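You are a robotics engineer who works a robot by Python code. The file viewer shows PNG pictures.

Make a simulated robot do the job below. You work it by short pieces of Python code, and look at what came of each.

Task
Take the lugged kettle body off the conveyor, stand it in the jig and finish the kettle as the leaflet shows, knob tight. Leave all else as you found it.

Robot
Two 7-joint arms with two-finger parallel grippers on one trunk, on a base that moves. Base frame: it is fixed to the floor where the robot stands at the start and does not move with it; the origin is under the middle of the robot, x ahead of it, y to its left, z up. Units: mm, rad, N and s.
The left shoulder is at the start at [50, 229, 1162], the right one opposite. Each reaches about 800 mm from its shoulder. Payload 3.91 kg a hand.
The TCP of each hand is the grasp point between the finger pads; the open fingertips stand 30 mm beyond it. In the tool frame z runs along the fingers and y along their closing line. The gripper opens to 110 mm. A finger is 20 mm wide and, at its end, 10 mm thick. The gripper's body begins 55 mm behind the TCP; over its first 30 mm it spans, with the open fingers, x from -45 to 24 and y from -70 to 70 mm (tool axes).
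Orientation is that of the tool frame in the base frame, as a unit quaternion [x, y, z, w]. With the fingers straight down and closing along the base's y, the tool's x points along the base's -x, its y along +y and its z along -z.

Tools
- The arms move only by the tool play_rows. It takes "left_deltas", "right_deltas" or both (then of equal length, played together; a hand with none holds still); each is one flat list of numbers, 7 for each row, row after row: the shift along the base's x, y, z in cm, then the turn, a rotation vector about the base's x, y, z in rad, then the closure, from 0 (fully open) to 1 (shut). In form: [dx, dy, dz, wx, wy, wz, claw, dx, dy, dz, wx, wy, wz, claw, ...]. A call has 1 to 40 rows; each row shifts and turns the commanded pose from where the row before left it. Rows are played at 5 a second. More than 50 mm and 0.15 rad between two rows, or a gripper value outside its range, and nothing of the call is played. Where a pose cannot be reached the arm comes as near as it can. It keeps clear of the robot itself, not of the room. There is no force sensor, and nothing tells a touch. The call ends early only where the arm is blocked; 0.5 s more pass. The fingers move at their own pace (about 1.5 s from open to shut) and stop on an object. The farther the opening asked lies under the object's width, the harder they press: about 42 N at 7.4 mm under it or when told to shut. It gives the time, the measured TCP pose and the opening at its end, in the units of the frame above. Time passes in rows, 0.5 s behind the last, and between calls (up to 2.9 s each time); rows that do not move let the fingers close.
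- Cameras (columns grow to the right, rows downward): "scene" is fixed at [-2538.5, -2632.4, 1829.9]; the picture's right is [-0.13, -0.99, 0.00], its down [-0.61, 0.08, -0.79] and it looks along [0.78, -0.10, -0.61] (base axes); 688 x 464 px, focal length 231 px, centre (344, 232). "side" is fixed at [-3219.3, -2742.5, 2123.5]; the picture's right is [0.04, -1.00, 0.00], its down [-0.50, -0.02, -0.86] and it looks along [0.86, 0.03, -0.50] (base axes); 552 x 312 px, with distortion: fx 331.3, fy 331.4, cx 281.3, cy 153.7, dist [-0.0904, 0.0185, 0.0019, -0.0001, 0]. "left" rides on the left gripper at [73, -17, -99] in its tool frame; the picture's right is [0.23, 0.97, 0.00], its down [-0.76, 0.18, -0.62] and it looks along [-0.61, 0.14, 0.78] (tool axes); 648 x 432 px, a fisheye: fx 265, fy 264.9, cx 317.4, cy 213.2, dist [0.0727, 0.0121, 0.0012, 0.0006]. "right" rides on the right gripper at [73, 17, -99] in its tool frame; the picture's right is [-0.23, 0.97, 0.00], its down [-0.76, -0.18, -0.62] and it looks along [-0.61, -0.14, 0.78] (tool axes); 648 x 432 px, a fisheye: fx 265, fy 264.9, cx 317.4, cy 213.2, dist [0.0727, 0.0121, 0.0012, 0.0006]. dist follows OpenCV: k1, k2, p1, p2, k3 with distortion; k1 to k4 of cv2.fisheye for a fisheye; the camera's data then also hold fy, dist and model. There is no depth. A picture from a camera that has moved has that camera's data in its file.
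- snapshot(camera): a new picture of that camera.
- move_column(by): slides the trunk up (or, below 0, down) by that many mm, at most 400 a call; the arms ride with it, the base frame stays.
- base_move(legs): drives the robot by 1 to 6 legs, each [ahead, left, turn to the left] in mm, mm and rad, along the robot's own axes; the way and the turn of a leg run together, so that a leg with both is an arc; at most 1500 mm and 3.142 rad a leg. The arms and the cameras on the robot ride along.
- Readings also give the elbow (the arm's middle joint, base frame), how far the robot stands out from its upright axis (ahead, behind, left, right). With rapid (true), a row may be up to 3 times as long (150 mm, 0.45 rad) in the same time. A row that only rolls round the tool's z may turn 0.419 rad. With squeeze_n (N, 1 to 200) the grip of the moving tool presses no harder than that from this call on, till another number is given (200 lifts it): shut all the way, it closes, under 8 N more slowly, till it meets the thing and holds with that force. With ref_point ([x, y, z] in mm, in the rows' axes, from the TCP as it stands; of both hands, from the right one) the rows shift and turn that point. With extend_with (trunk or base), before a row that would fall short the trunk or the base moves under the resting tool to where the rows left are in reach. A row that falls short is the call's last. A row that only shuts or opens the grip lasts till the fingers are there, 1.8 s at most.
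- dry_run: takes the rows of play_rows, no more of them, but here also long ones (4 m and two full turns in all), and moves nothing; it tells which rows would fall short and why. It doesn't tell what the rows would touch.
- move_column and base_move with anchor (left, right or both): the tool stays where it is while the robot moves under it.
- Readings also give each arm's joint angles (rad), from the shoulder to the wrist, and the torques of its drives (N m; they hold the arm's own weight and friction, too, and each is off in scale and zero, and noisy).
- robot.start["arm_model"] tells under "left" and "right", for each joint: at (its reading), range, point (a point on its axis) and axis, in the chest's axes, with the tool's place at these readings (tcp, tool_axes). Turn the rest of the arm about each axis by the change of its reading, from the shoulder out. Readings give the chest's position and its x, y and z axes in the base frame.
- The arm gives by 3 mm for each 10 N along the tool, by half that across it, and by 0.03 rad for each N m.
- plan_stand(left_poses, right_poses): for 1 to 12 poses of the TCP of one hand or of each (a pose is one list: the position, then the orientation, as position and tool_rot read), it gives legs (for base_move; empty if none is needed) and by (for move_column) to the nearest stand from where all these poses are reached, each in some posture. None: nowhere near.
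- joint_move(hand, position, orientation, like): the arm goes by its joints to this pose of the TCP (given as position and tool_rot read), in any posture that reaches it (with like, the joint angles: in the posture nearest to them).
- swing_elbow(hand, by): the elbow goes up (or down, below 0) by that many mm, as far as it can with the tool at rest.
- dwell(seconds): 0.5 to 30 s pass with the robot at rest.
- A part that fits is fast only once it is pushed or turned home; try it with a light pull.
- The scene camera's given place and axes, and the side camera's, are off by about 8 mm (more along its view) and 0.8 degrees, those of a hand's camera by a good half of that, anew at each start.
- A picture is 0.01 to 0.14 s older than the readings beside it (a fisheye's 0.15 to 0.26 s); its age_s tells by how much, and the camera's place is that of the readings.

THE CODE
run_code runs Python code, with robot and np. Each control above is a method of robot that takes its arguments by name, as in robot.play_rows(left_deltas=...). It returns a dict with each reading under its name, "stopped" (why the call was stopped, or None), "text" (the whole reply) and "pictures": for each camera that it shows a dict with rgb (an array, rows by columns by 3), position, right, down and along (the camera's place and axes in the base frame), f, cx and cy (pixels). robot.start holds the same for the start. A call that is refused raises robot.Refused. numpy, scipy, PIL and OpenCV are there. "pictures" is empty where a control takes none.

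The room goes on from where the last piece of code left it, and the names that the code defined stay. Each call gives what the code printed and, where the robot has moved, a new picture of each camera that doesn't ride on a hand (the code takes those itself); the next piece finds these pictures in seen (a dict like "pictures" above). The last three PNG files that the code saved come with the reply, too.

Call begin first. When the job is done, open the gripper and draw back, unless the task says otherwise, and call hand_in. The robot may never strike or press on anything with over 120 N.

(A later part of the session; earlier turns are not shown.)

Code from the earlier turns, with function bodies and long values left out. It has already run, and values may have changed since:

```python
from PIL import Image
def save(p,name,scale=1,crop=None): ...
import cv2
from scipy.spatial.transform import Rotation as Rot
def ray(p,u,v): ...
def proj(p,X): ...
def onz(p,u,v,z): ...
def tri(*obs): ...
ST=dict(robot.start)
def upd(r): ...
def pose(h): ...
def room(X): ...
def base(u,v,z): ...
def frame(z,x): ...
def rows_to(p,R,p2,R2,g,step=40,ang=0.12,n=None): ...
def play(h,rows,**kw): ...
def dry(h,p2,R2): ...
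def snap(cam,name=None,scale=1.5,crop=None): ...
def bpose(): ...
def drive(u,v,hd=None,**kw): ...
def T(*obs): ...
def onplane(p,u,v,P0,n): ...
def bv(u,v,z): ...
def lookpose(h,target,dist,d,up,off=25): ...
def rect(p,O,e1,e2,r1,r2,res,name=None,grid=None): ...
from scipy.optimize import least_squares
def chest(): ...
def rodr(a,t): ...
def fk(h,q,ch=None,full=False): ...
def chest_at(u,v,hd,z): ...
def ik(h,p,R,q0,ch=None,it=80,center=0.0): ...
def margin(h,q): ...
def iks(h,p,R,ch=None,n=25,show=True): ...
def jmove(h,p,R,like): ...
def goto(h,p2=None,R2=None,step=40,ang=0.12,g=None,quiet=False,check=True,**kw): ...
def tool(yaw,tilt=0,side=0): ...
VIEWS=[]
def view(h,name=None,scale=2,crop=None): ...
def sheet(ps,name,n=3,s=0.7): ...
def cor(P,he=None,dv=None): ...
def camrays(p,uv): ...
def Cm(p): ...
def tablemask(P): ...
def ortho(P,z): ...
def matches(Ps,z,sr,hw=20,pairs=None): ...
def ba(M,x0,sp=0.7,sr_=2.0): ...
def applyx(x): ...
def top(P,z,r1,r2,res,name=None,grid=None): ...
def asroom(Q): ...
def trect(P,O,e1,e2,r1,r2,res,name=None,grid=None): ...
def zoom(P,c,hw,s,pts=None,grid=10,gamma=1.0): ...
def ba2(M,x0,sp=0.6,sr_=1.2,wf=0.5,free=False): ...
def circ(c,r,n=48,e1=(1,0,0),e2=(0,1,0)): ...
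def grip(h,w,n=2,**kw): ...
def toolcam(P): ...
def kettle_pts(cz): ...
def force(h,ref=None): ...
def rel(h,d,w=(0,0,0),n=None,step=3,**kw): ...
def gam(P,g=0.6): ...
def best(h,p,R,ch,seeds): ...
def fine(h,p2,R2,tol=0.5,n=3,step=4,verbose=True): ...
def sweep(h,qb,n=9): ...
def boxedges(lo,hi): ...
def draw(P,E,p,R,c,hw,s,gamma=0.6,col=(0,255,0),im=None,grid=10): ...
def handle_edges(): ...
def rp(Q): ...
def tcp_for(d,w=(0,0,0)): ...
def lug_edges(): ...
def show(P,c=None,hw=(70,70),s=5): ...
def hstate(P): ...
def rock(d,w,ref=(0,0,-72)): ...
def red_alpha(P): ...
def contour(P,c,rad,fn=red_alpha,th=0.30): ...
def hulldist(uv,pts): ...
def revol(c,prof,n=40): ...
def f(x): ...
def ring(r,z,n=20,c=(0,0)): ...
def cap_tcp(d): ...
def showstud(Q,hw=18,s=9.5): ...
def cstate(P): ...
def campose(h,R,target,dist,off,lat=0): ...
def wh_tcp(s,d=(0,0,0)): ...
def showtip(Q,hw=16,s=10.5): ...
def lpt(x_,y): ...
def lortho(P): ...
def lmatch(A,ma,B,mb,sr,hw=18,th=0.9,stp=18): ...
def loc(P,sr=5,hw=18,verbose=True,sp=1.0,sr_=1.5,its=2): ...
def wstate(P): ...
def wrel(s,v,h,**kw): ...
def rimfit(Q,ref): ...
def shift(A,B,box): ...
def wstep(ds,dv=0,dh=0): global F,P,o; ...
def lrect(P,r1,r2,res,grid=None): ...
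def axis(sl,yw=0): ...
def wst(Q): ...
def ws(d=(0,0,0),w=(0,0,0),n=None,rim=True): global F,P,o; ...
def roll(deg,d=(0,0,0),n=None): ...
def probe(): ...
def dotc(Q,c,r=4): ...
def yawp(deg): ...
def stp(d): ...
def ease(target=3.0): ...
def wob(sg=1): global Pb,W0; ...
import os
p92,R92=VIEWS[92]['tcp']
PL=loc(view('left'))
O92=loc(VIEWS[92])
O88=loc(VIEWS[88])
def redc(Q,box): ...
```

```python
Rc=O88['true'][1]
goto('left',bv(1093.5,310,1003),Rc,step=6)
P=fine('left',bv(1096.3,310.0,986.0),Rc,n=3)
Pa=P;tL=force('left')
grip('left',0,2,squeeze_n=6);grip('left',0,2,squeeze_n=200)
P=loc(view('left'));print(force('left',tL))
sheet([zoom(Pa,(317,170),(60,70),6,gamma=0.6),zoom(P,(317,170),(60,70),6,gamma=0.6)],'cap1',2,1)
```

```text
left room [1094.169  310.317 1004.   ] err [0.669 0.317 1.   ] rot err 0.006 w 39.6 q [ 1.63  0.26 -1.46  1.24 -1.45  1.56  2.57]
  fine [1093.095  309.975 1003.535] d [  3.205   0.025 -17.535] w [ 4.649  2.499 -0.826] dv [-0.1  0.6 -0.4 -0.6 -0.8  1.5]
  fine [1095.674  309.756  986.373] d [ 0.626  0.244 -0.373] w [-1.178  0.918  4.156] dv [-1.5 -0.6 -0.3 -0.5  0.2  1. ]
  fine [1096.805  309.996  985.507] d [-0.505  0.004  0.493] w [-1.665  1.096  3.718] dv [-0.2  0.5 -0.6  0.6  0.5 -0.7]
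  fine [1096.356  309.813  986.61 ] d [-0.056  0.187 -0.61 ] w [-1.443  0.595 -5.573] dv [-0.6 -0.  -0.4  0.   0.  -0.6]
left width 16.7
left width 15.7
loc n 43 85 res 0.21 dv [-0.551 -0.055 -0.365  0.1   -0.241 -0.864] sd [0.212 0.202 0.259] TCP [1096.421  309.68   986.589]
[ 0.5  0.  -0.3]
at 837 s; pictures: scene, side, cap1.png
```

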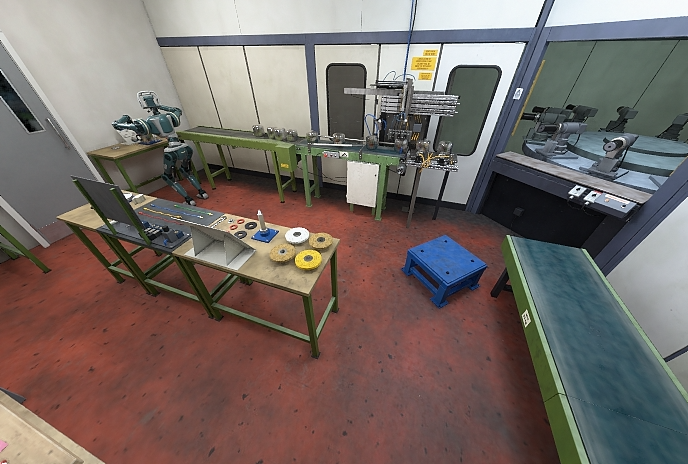

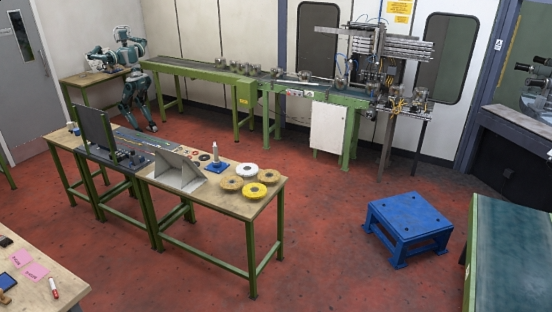

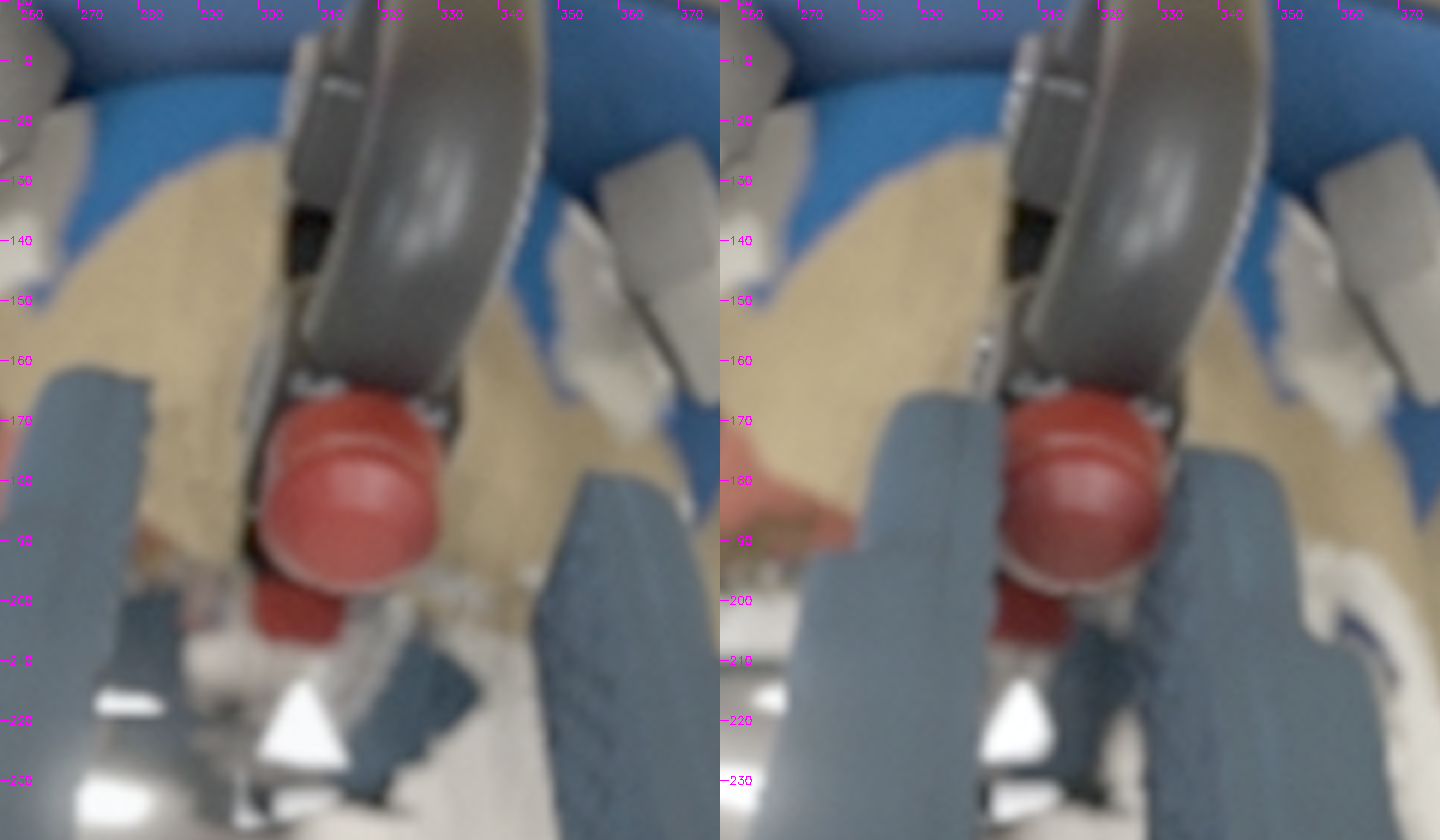

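```python
Pb=P
def cw(d,w=(0,0,0)):
    global P
    rp_=[float(a_) for a_ in bv(1101.5,309.8,953)-P['true'][0]]
    rel('left',d,w,step=1.5,ref_point=rp_);Fl=force('left',tL);P=loc(view('left'),verbose=False)
    print('TCP',np.round(room(P['true'][0]),1),'F',Fl,'t7 %.2f'%(force('left')-tL)[6],'cap',shift(Pb,P,(306,166,328,182))[0],'block',shift(Pb,P,(305,152,334,165))[0],'bow',shift(Pb,P,(318,105,352,135))[0],'low',shift(Pb,P,(301,106,320,140))[0],'post',shift(Pb,P,(355,120,378,160))[0]);return P
seq=[cw((0,s_,0)) for s_ in (1.2,1.2,-1.2,-1.2,-1.2,-1.2,1.2,1.2)]
sheet([zoom(seq[1],(317,150),(60,70),6,gamma=0.6),zoom(seq[5],(317,150),(60,70),6,gamma=0.6)],'cap1',2,1)
```

```text
TCP [1096.3  310.   986.6] F [ 0.4 -2.7 -0.3] t7 -0.01 cap [0. 0.] block [0. 0.] bow [0.   0.33] low [0.17 0.  ] post [0. 0.]
TCP [1096.1  312.5  986.6] F [ 1.1 -3.7  2. ] t7 0.01 cap [0.33 0.17] block [ 0.5  -0.17] bow [1.33 0.5 ] low [-0.17 -0.33] post [-2.33 -0.5 ]
TCP [1096.1  312.3  986.7] F [2.9 0.2 2.5] t7 0.00 cap [0. 0.] block [ 0.5  -0.17] bow [1.5  0.33] low [-0.17 -0.67] post [-2.5  -0.67]
TCP [1095.8  310.8  986.3] F [2.7 2.8 3.7] t7 0.00 cap [0.5  0.17] block [0.33 0.  ] bow [1.17 0.83] low [0. 0.] post [-2.17 -0.17]
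TCP [1095.7  310.1  986.7] F [2.9 2.3 1.5] t7 -0.02 cap [0.33 0.  ] block [0.33 0.  ] bow [0.83 0.5 ] low [0.17 0.17] post [-1.    0.17]
TCP [1096.4  308.7  986.6] F [1.2 0.2 0.7] t7 0.01 cap [0. 0.] block [-0.33 -0.17] bow [-0.5  -0.33] low [0. 0.] post [1.  0.5]
TCP [1096.4  308.7  986.6] F [ 0.1 -1.1  0.1] t7 0.02 cap [0. 0.] block [-0.33 -0.17] bow [-0.5 -0.5] low [0. 0.] post [1.  0.5]
TCP [1096.2  308.9  986.6] F [ 0.9 -2.6  0. ] t7 -0.01 cap [0.17 0.  ] block [-0.33  0.  ] bow [-0.5  0. ] low [0.17 0.17] post [1.  0.5]
at 845 s; pictures: scene, side, cap1.png
```

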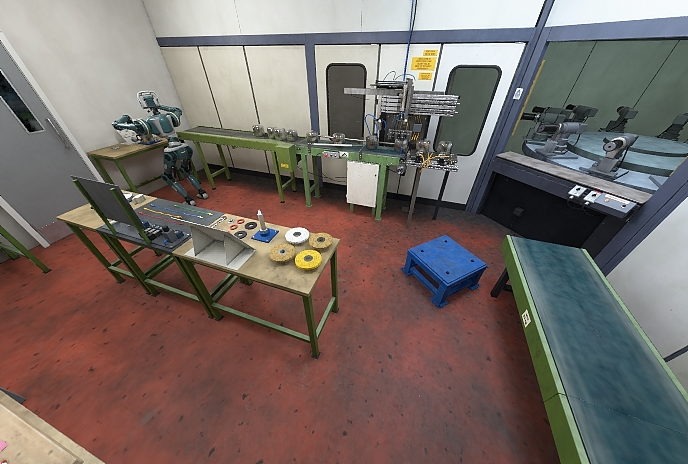

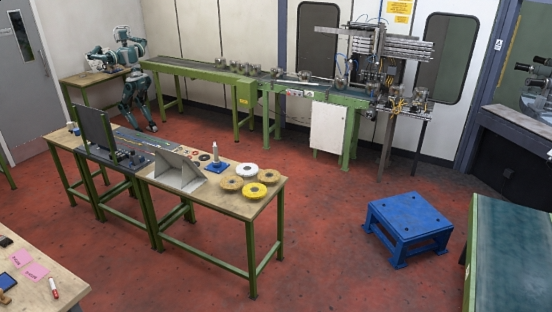

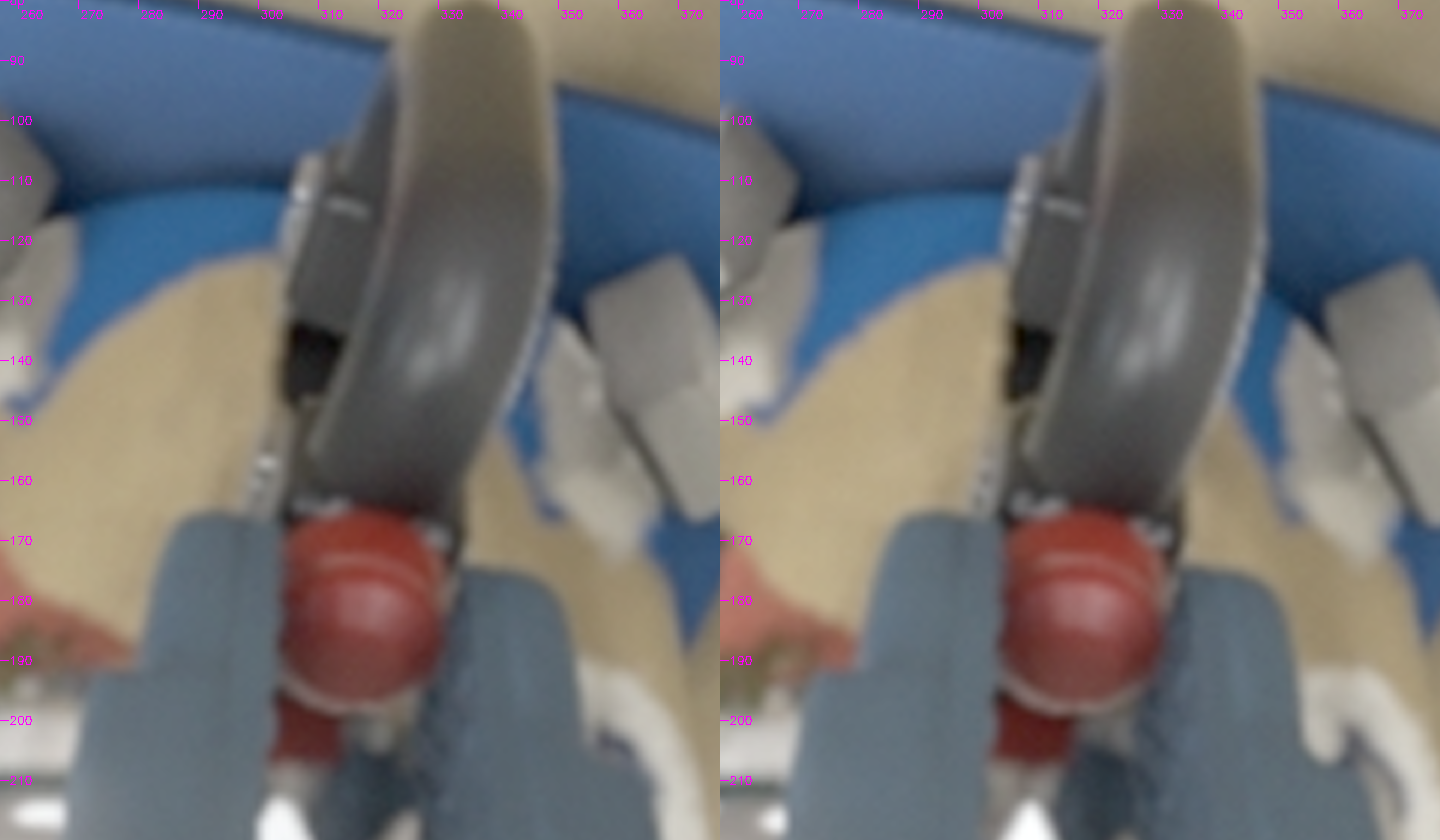

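```python
cw((0,0.8,0))
grip('left',40,3)
rel('left',(-8,0,45),step=8)
PL=loc(view('left'))
goto('left',bv(1000,310,1050),tool(150,0),step=25)
LID=np.array([862,497,830.])
goto('left',bv(875,440,960),tool(90,0),step=25)
Q1=loc(view('left'))
sheet([Q1],'lid1',1,2)
```

```text
TCP [1096.2  309.3  986.7] F [ 0.9 -3.9 -0.6] t7 0.01 cap [-0.17  0.  ] block [-0.17  0.  ] bow [-0.17 -0.5 ] low [0.17 0.  ] post [0.67 0.17]
left width 39.7
loc n 60 115 res 0.15 dv [ 0.245 -0.524  0.003 -0.351 -0.507 -0.93 ] sd [0.229 0.218 0.252] TCP [1087.511  311.95  1032.022]
left room [ 999.53   308.608 1050.2  ] err [-0.47  -1.392  0.2  ] rot err 0.004 w 39.7 q [ 1.73  0.41 -1.47  1.31 -1.47  1.76  1.97]
left room [876.12 439.14 959.2 ] err [ 1.12 -0.86 -0.8 ] rot err 0.003 w 39.7 q [ 1.6   0.09 -1.54  0.18 -1.6   1.6   0.08]
loc n 155 0 res 0.19 dv [ 1.068 -1.365  0.324 -0.168  0.472  1.672] sd [0.196 0.181 0.152] TCP [877.476 438.649 958.58 ]
at 854 s; pictures: scene, side, lid1.png
```

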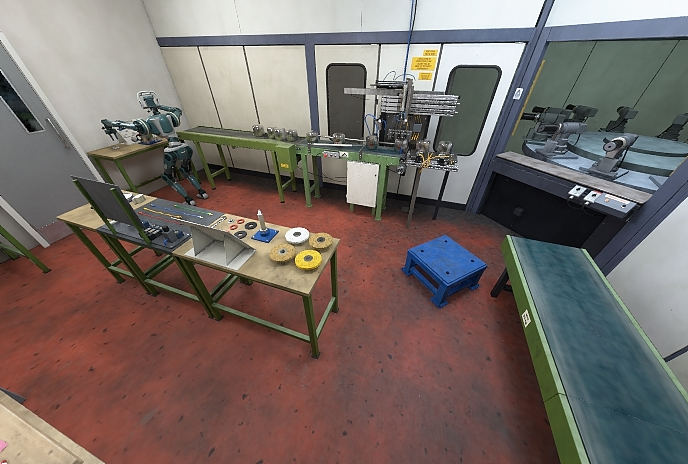

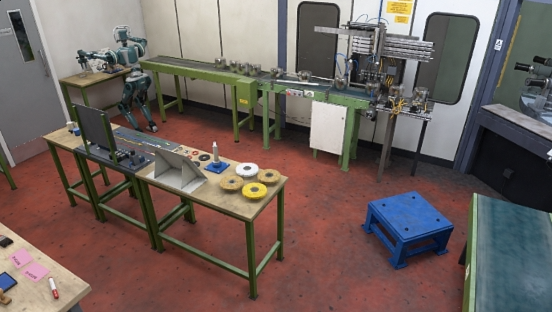

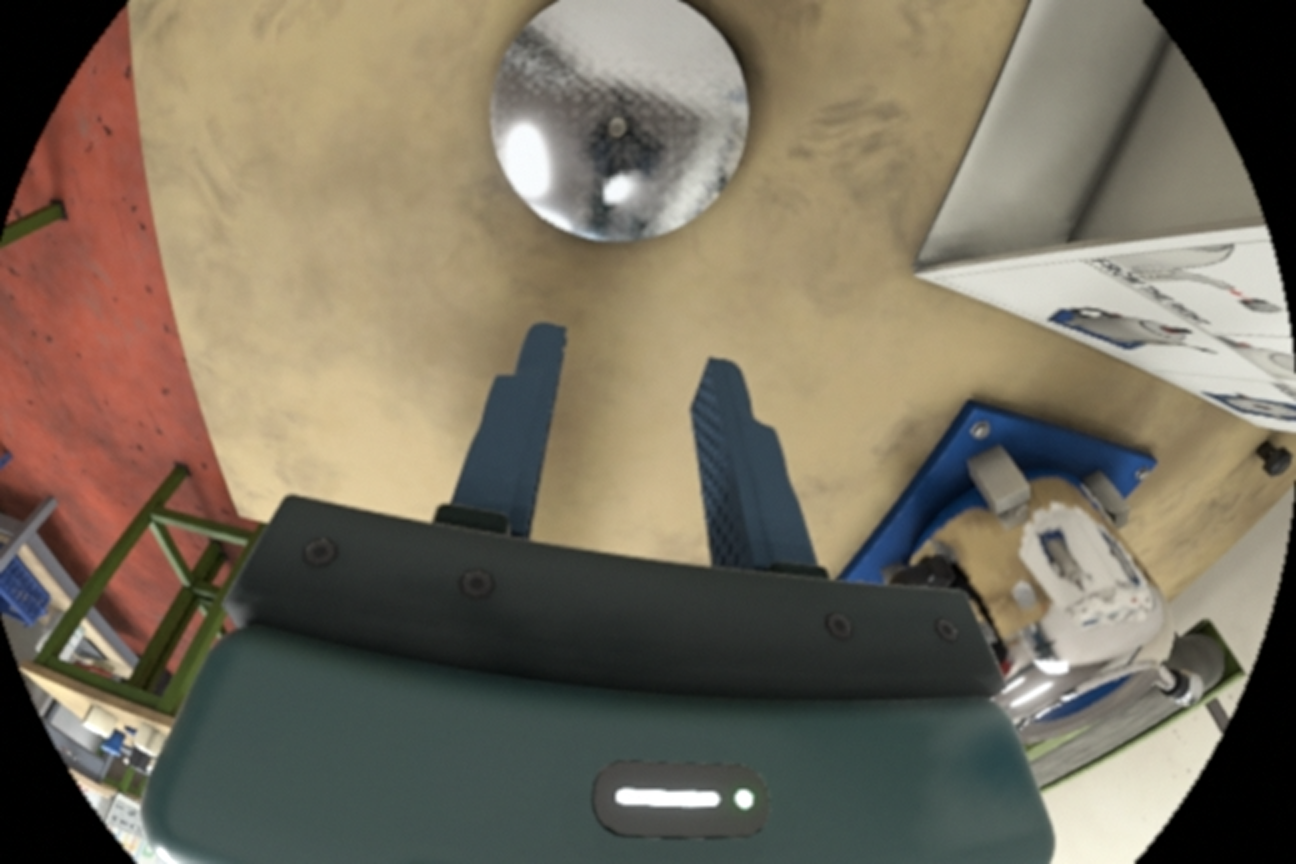

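```python
goto('left',bv(930,330,1000),tool(90,0),step=25)
goto('right',bv(1480,160,1110),tool(120,0),step=25)
drive(985,-135,np.pi/2)
print(room(pose('left')[0]),room(pose('right')[0]))
goto('left',bv(868,455,930),tool(90,0),step=25)
Q2=loc(view('left'))
goto('left',bv(868,410,900),tool(90,35),step=15)
Q3=loc(view('left'))
sheet([Q2,Q3],'lid1',2,1.5)
```

```text
left room [ 930.132  330.306 1001.5  ] err [0.132 0.306 1.5  ] rot err 0.006 w 39.7 q [ 1.64  0.55 -1.5   1.31 -1.54  1.7   0.77]
right room [1479.87   160.056 1108.3  ] err [-0.13   0.056 -1.7  ] rot err 0.006 w 45.1 q [ 1.92  1.27 -1.43  1.85 -1.32  1.99  0.13]
base [ 993.47  -131.203    1.576] stands [654.0, 295.0, 437.0, 581.0]
[ 805.951  419.743 1001.6  ] [1356.859  250.963 1107.7  ]
left room [870.422 454.506 930.6  ] err [ 2.422 -0.494  0.6  ] rot err 0.004 w 39.7 q [ 1.54  0.3  -1.54  1.04 -1.61  1.57  0.74]
loc n 147 0 res 0.24 dv [-0.768 -0.097  1.921  0.648  2.27   0.315] sd [0.171 0.147 0.126] TCP [870.184 455.003 929.732]
left room [865.564 409.718 899.6  ] err [-2.436 -0.282 -0.4  ] rot err 0.003 w 39.7 q [ 1.46  0.62 -1.68  1.82 -2.31  1.25  1.36]
loc n 154 11 res 0.18 dv [ 0.321 -1.405  0.269  0.503  0.015  1.448] sd [0.128 0.095 0.1  ] TCP [866.414 409.669 898.872]
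at 863 s; pictures: scene, side, lid1.png
```

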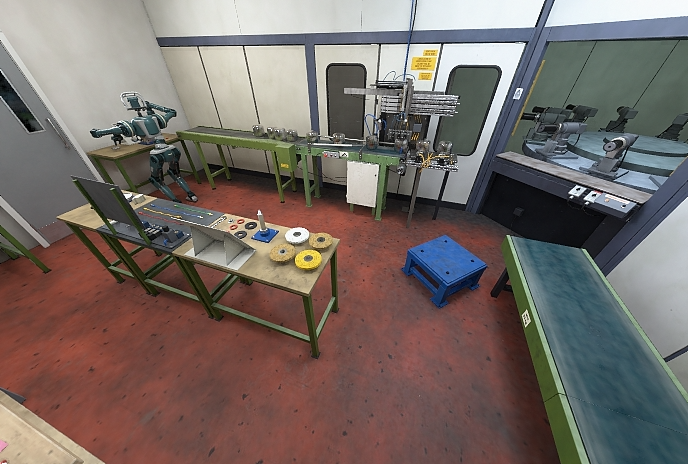

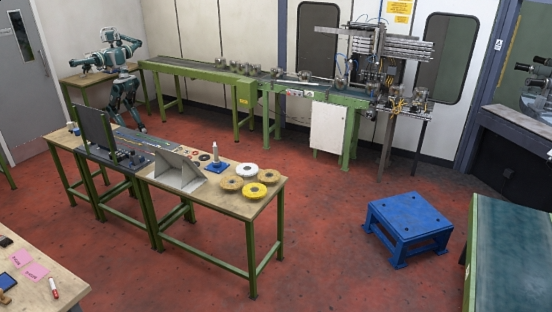

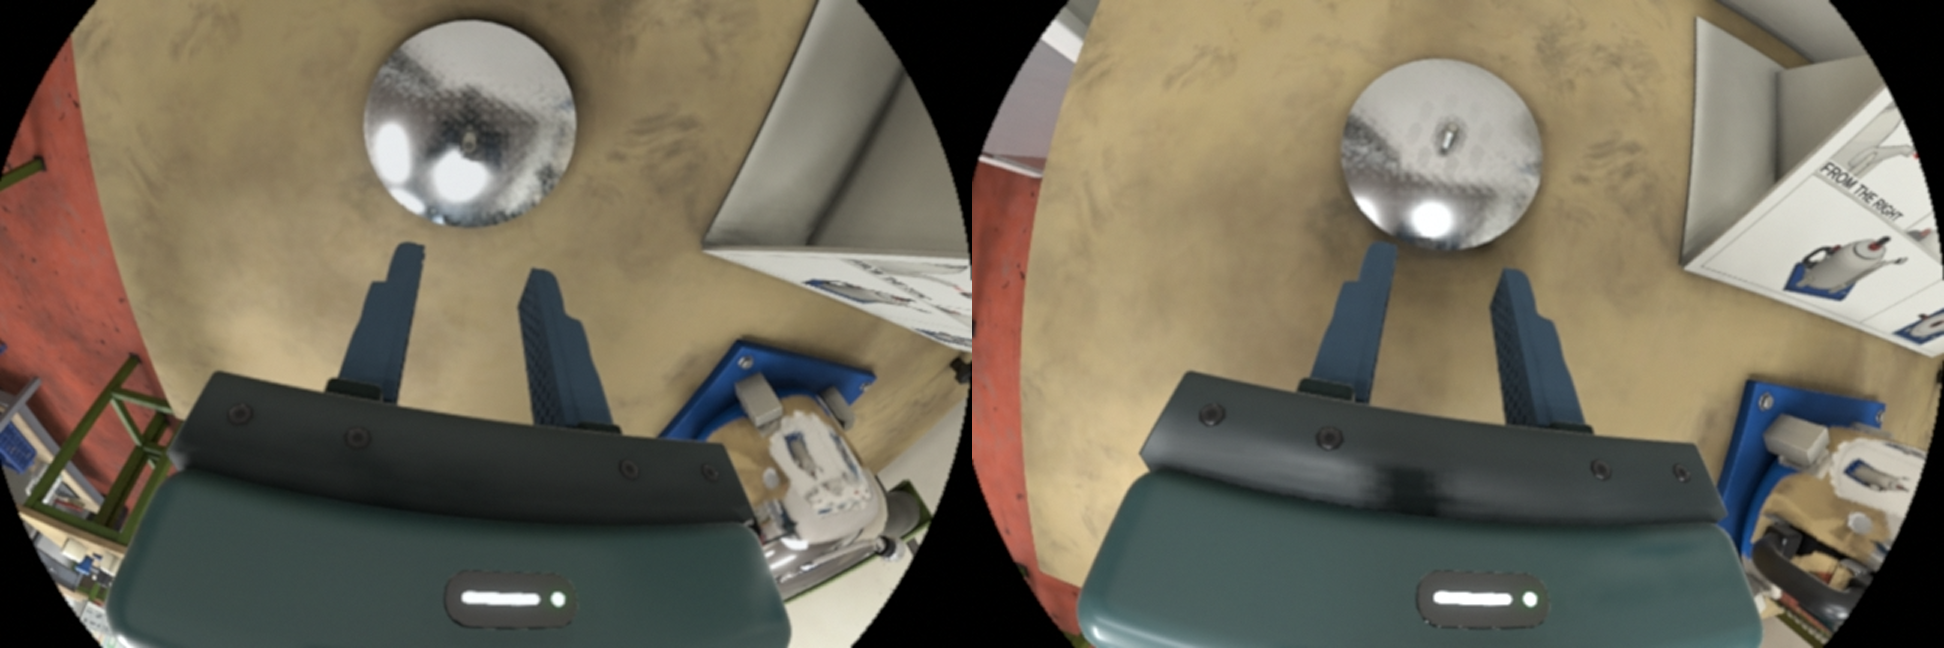

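```python
c=[]
for i,Q in enumerate(VIEWS):
    try:
        d=room(Q['position'])-LID;el=np.degrees(np.arctan2(d[2],np.hypot(*d[:2])));uv=proj(Q,bv(*LID))[0]
        if 20<uv[0]<630 and 20<uv[1]<260 and np.linalg.norm(d)<480 and el<45 and (bv(*LID)-Q['position'])@Q['along']>0: c.append((i,round(el),round(np.linalg.norm(d)),np.round(uv)))
    except Exception as e: pass
print(c)
```

```text
[(35, 32, 478, array([559., 204.])), (37, 30, 471, array([567., 210.])), (46, 31, 312, array([358.,  36.])), (54, 33, 403, array([187., 180.])), (55, 28, 393, array([173., 161.])), (56, 28, 394, array([174., 162.])), (57, 28, 395, array([174., 162.])), (58, 27, 403, array([157., 160.])), (59, 26, 403, array([156., 156.])), (60, 26, 402, array([158., 156.])), (61, 26, 400, array([157., 155.])), (62, 26, 402, array([157., 153.])), (63, 25, 401, array([156., 153.])), (64, 26, 400, array([158., 151.])), (65, 26, 398, array([157., 150.])), (66, 25, 400, array([157., 148.])), (67, 24, 395, array([156., 143.])), (68, 24, 396, array([157., 144.])), (69, 25, 397, array([157., 146.])), (70, 25, 397, array([157., 148.])), (71, 22, 435, array([173., 132.])), (72, 21, 447, array([177., 126.]))]
at 863 s; pictures: none, as the robot has not moved
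```

```python
O46=loc(VIEWS[46]);O72=loc(VIEWS[72])
sheet([zoom(O46,(358,45),(55,40),6,gamma=0.8),zoom(O72,(177,126),(44,32),7.5,gamma=0.8),zoom(Q3,(315,95),(27.5,20),12,gamma=0.8),zoom(Q2,(313,92),(27.5,20),12,gamma=0.8),zoom(Q1,(308,63),(27.5,20),12,gamma=0.8),zoom(VIEWS[62],(157,153),(44,32),7.5,gamma=0.8)],'lid2',3,1)
```

```text
loc n 175 0 res 0.15 dv [ 1.544 -1.572  1.066  0.686 -1.083 -0.889] sd [0.107 0.17  0.164] TCP [666.573 399.19  876.505]
loc n 41 91 res 0.10 dv [0.128 1.01  1.768 0.693 0.133 0.007] sd [0.249 0.174 0.283] TCP [1066.671  226.859  918.938]
at 863 s; pictures: lid2.png
```

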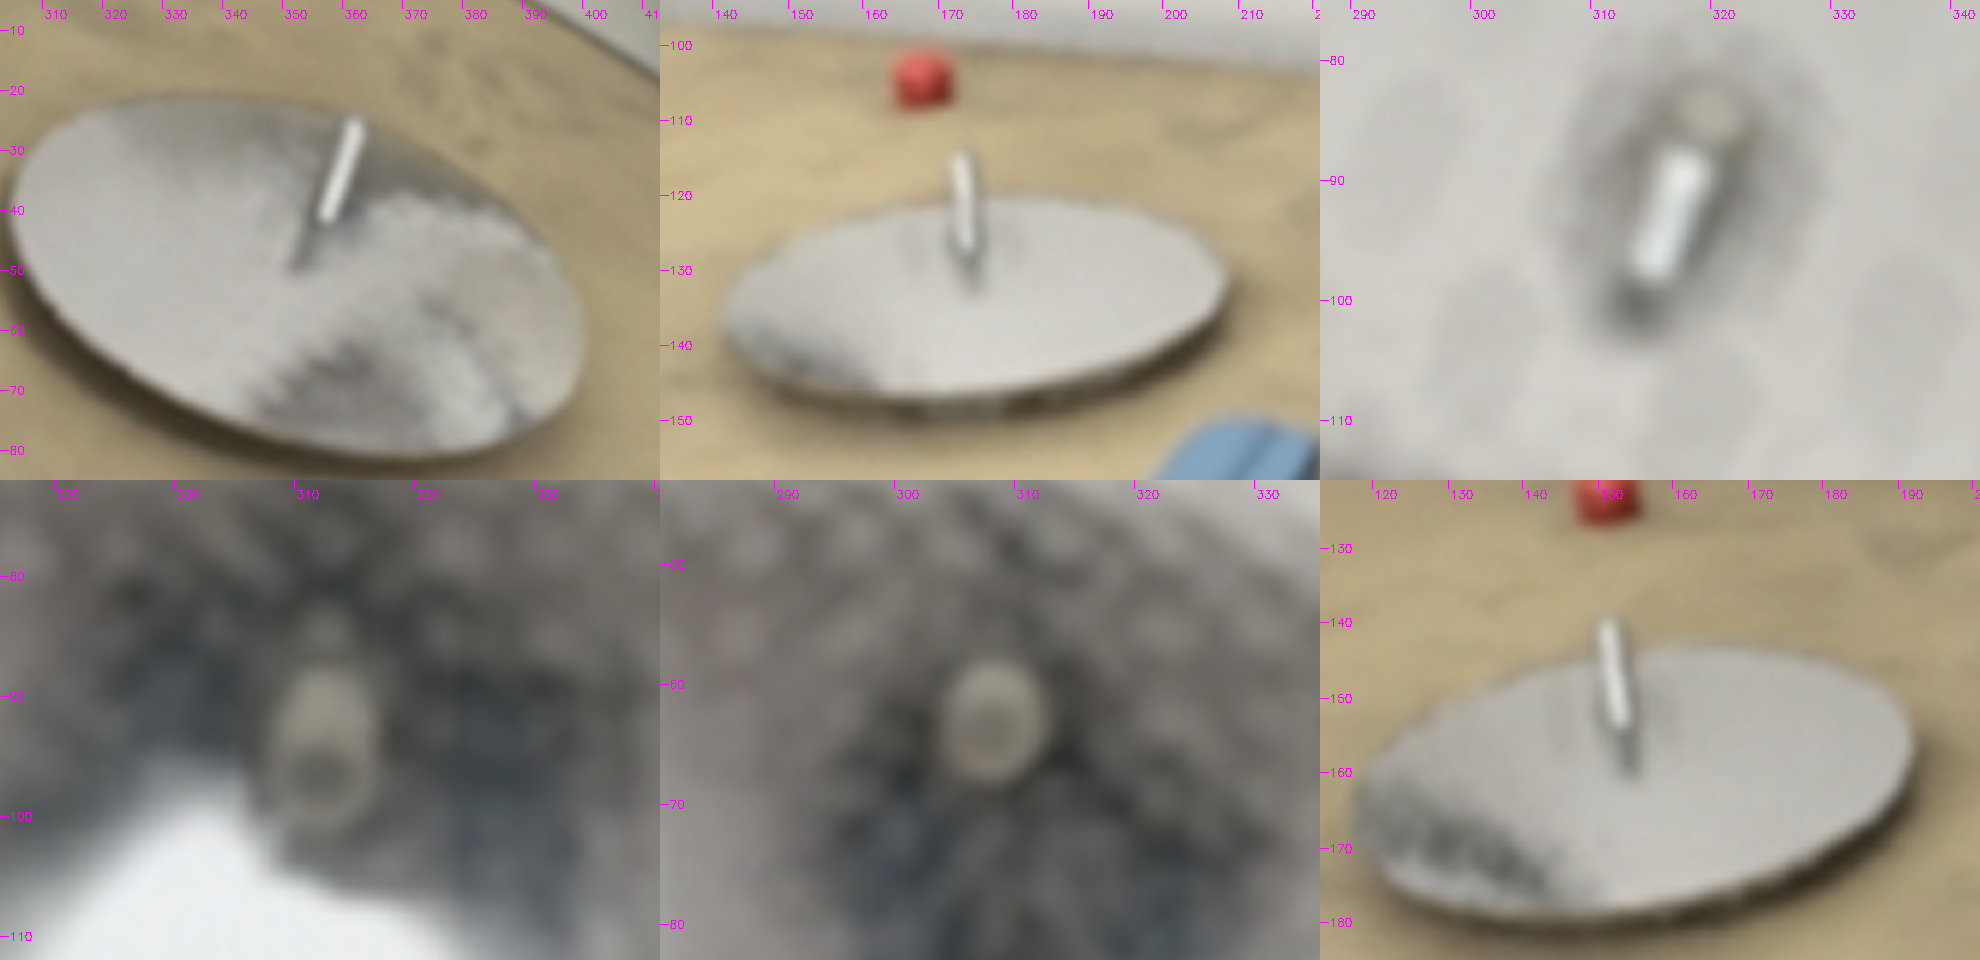

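```python
print('top',T((O46,362.2,25.0),(O72,173,114.3),(Q3,320,84.7),(Q2,312,97),(Q1,308,64)))
print('base',T((O46,357.3,41.5),(O72,173.8,127),(Q3,315,96.5),(Q2,312.7,91)))
def edgepts(Q,c,r,n=72,span=6,feat=None,e1=(1,0,0),e2=(0,1,0),sign=1):
    """points of the strongest radial step of feat near the projected circle"""
    if feat is None:
        s=Q['rgb'].astype(np.float32);feat=(s[...,0]-s[...,2])/(s.sum(-1)+30)*300
    f=cv2.GaussianBlur(feat.astype(np.float32),(0,0),0.6);uv=proj(Q,circ(c,r,n,e1,e2));c0=proj(Q,bv(*c))[0];out=[]
    for i in range(n):
        t=uv[(i+1)%n]-uv[i-1];nn=np.array([t[1],-t[0]]);nn/=np.linalg.norm(nn)
        if nn@(uv[i]-c0)<0:nn=-nn
        s_=np.arange(-span,span+.01,0.25);pp=uv[i]+s_[:,None]*nn
        if pp.min()<2 or pp[:,1].max()>428 or pp[:,0].max()>645: continue
        v=cv2.remap(f,pp[:,0].astype(np.float32)[None],pp[:,1].astype(np.float32)[None],cv2.INTER_CUBIC)[0];g=sign*(v[4:]-v[:-4]);k=g.argmax()
        if 0<k<len(g)-1: out.append(np.r_[pp[k+2],g[k]])
    return np.array(out)
def fitcirc(obs,x0,fix=None):
    def res(x):
        out=[]
        for Q,E in obs:
            uv=proj(Q,circ(x[:3],x[3],360));d=E[:,None,:2]-uv[None];k=np.linalg.norm(d,axis=2).argmin(1);t=uv[(k+1)%360]-uv[k-1];t/=np.linalg.norm(t,axis=1,keepdims=True);dd=E[:,:2]-uv[k];out.append(dd[:,0]*t[:,1]-dd[:,1]*t[:,0])
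        if fix: out.append(np.array([(x[i]-v)*100 for i,v in fix.items()]))
        return np.concatenate(out)
    s=least_squares(res,x0,loss='cauchy',f_scale=0.4,diff_step=None,x_scale=1.0);return s.x,np.median(np.abs(s.fun))
x=np.array([862,497,830,53.])
for it in range(3):
    obs=[(Q,edgepts(Q,x[:3],x[3],span=8 if it==0 else 3)) for Q in (Q1,Q2,Q3,O46,O72)]
    x,e=fitcirc(obs,x);print(x,e)
LIDC=x.copy()
sheet([zoom(Q,proj(Q,bv(*x[:3]))[0],(80,80),4,pts=proj(Q,circ(x[:3],x[3],36)),gamma=0.8) for Q in (Q2,Q3,O46)],'lid3',3,1)
```

```text
top (array([858.659, 493.341, 858.548]), [0.4, 0.6, 0.2, 0.1, 0.4])
base (array([858.516, 492.501, 838.245]), [0.3, 0.4, 0.3, 0.7])
[858.923 493.837 829.285  53.521] 0.2895222007959548
[858.902 493.836 829.363  53.511] 0.2676279592978676
[858.885 493.832 829.348  53.528] 0.2556050121863578
at 863 s; pictures: lid3.png
```

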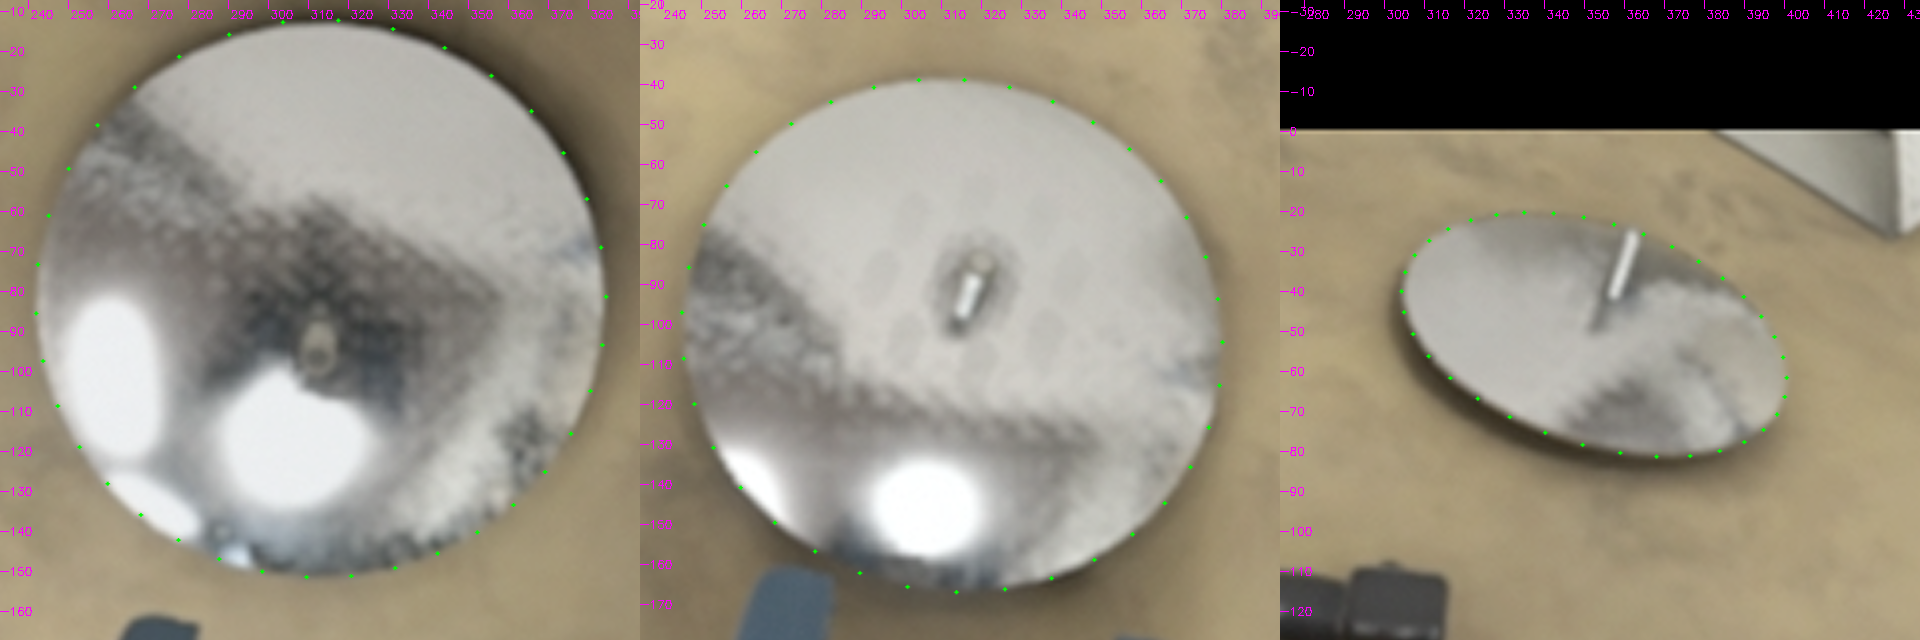

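```python
LS_=np.array([858.7,493.5])
RL=tool(90,0)
grip('left',26,2)
goto('left',bv(*LS_,915),RL,step=15)
P=fine('left',bv(*LS_,900),RL,n=2)
Q4=P
rel('left',(0,0,-22),step=5)
P=fine('left',bv(*LS_,871.5),RL,n=3)
Q5=P
E_=[(np.array([3.1*np.cos(t_),3.1*np.sin(t_),z_]),np.array([3.1*np.cos(t_+.5),3.1*np.sin(t_+.5),z_])) for t_ in np.arange(0,6.28,.5) for z_ in (838.2,858.5)]
sheet([draw(Q,E_,bv(*LS_,0),Rot.identity(),proj(Q,bv(*LS_,848))[0],(45,45),8,gamma=0.8) for Q in (Q4,Q5)],'lid3',2,1)
```

```text
left width 26.1
left room [860.362 493.819 914.1  ] err [ 1.662  0.319 -0.9  ] rot err 0.004 w 26.1 q [ 1.52  0.16 -1.55  0.69 -1.62  1.54  0.52]
  fine [860.673 494.523 913.377] d [ -1.973  -1.023 -13.377] w [ 1.108 -4.936  2.696] dv [-0.2 -1.3  0.2 -1.   0.2 -0.6]
  fine [857.347 493.394 899.867] d [1.353 0.106 0.133] w [-0.924  3.595  1.628] dv [ 0.3 -1.  -0.8 -0.5  1.   0.2]
  fine [858.77  494.019 899.802] d [-0.07  -0.519  0.198] w [ 1.404 -0.745 -4.086] dv [ 0.9 -0.5 -0.1 -0.   0.8 -0.4]
  fine [858.69  493.41  879.068] d [ 0.01   0.09  -7.568] w [ 1.683 -0.884 -4.019] dv [ 0.1  0.5 -0.1  0.6  0.7 -1.8]
  fine [858.735 493.528 871.022] d [-0.035 -0.028  0.478] w [ 2.03  -1.276 -4.102] dv [ 1.3 -0.9 -0.7  0.1 -0.1 -0.5]
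  fine [858.608 493.633 872.259] d [ 0.092 -0.133 -0.759] w [ 1.795 -1.194  4.607] dv [ 0.5 -0.2 -1.   0.4 -0.1 -0.2]
  fine [859.254 493.39  871.095] d [-0.554  0.11   0.405] w [-4.825  2.873 -0.168] dv [ 0.1 -1.1  0.1  0.2  1.3 -0.5]
at 874 s; pictures: scene, side, lid3.png
```

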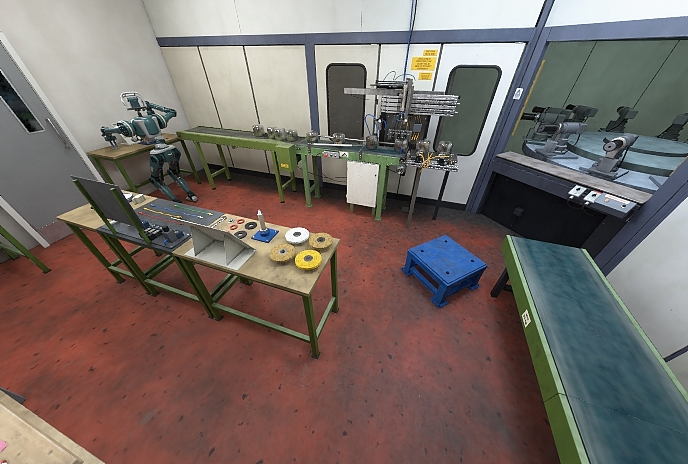

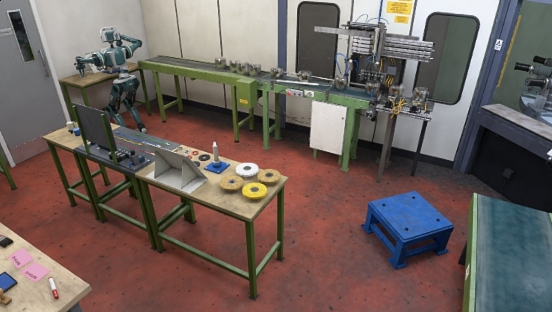

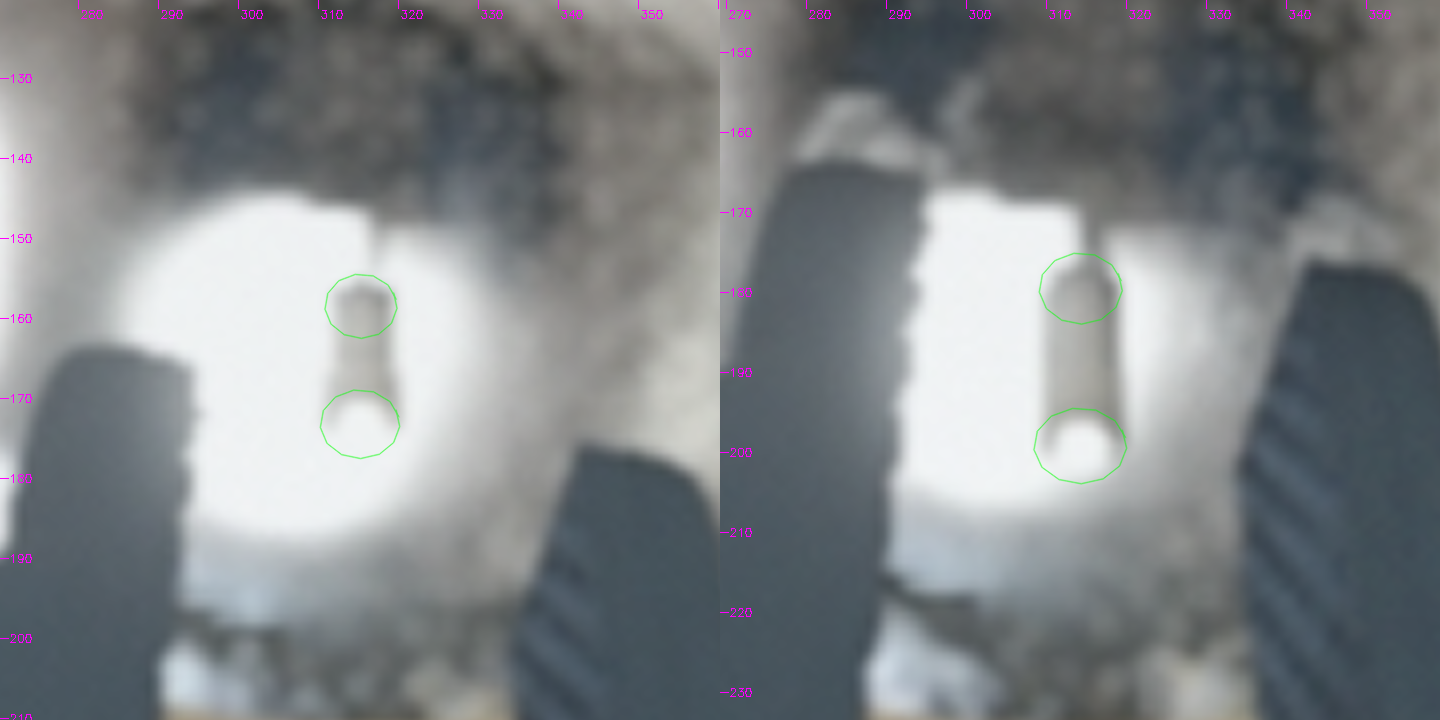

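```python
tL=force('left')
grip('left',0,2,squeeze_n=6);grip('left',0,2,squeeze_n=200)
Q6=loc(view('left'));print(force('left',tL))
rel('left',(0,0,8),step=2)
rel('left',(0,0,35),step=6)
Q7=loc(view('left'));print(force('left',tL))
sheet([Q6,Q7],'lid3',2,1.5)
```

```text
left width 4.9
left width 4.9
loc n 103 0 res 0.15 dv [ 0.185 -1.018  0.194  0.491  1.667 -0.506] sd [0.117 0.089 0.086] TCP [859.422 493.464 871.274]
[0.5 0.4 0.3]
loc n 132 0 res 0.20 dv [ 0.761 -1.352  0.114  0.595  0.548  0.083] sd [0.145 0.119 0.101] TCP [859.116 494.272 913.431]
[ 0.3 -0.   0. ]
at 880 s; pictures: scene, side, lid3.png
```

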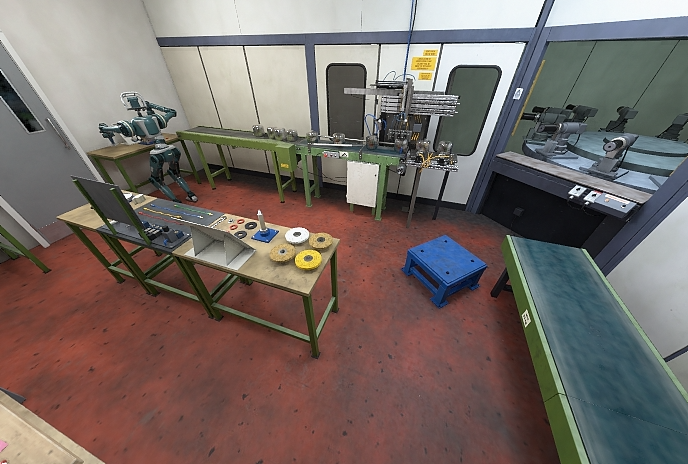

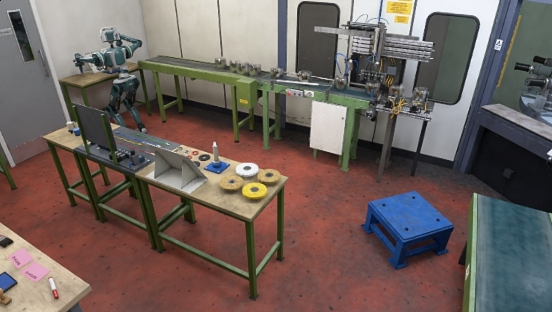

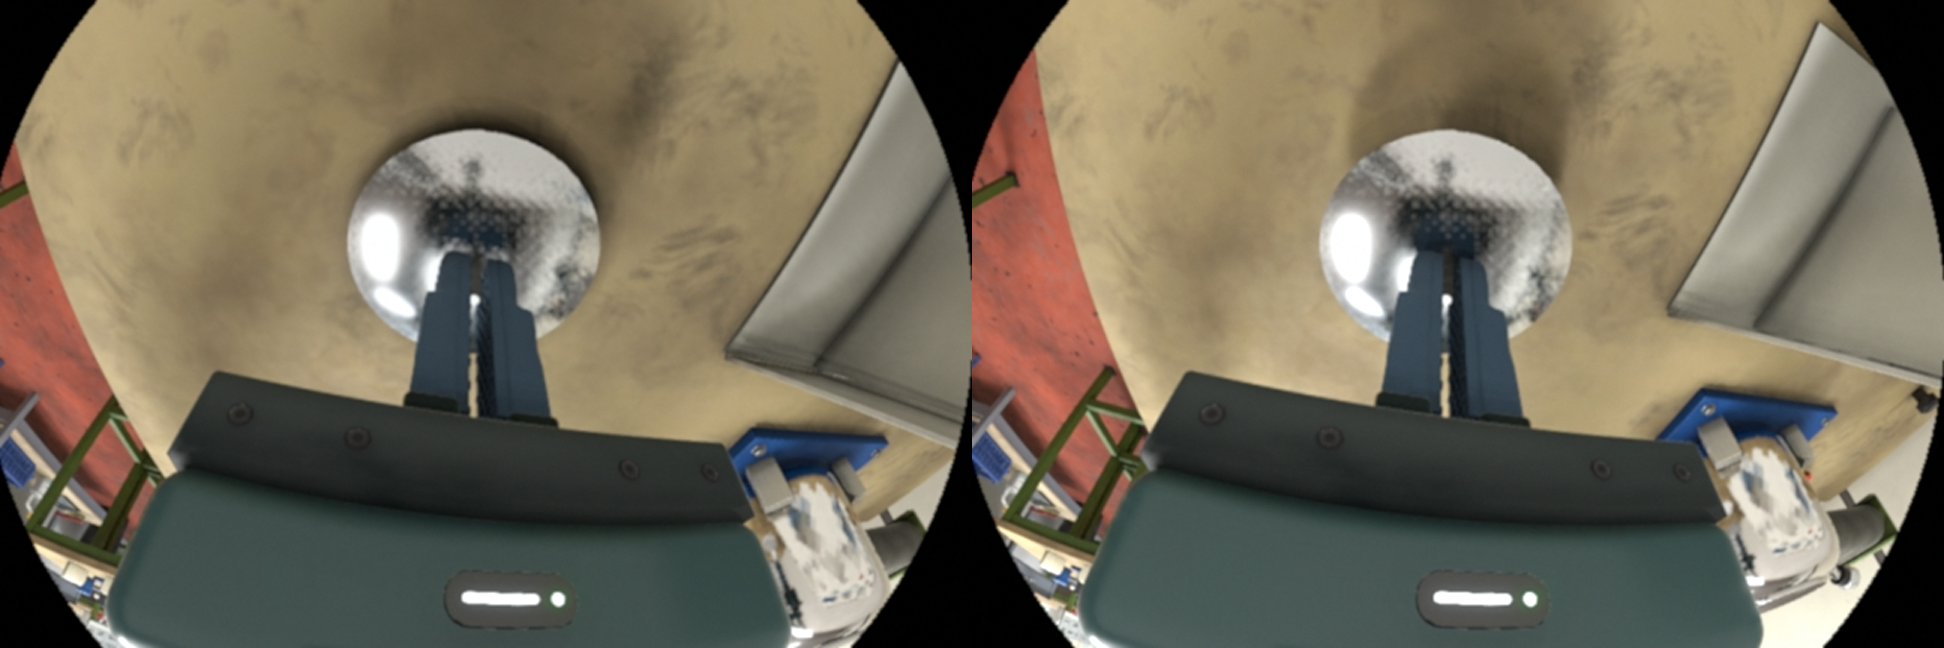

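```python
goto('left',bv(865,470,1000),RL,step=15)
goto('left',bv(870,390,1080),RL,step=15)
drive(1130,-215,np.pi/2)
print(room(pose('left')[0]),room(pose('right')[0]))
goto('right',bv(1300,290,1060),tool(30,0),step=25)
K1=loc(view('right'))
goto('right',bv(1275,309,1040),tool(0,-20),step=15)
K2=loc(view('right'))
sheet([K1,K2],'k1',2,1.5)
```

```text
left room [ 865.299  468.483 1001.3  ] err [ 0.299 -1.517  1.3  ] rot err 0.003 w 4.9 q [ 1.65  0.26 -1.5   0.92 -1.56  1.68  0.66]
left room [ 870.71   391.179 1079.1  ] err [ 0.71   1.179 -0.9  ] rot err 0.004 w 4.9 q [ 1.8   0.42 -1.48  1.32 -1.41  1.8   0.92]
base [1120.186 -214.033    1.571] stands [625.0, 295.0, 401.0, 582.0]
[1007.17   307.141 1078.8  ] [1492.368  164.336 1109.5  ]
right room [1300.74   291.159 1060.   ] err [0.74  1.159 0.   ] rot err 0.002 w 45.1 q [ 1.83  0.62 -1.58  1.49 -1.36  1.73  1.93]
loc n 37 109 res 0.17 dv [-0.653  1.933  1.55  -0.2   -0.583  1.579] sd [0.262 0.268 0.225] TCP [1300.703  290.6   1059.77 ]
right room [1274.979  310.33  1040.8  ] err [-0.021  1.33   0.8  ] rot err 0.007 w 45.1 q [ 1.71  0.68 -1.51  1.44 -1.23  1.5   2.35]
loc n 0 134 res 0.14 dv [ 0.045 -0.056 -0.525 -1.07   0.255  1.558] sd [0.304 0.284 0.354] TCP [1274.04   308.708 1039.952]
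at 893 s; pictures: scene, side, k1.png
```

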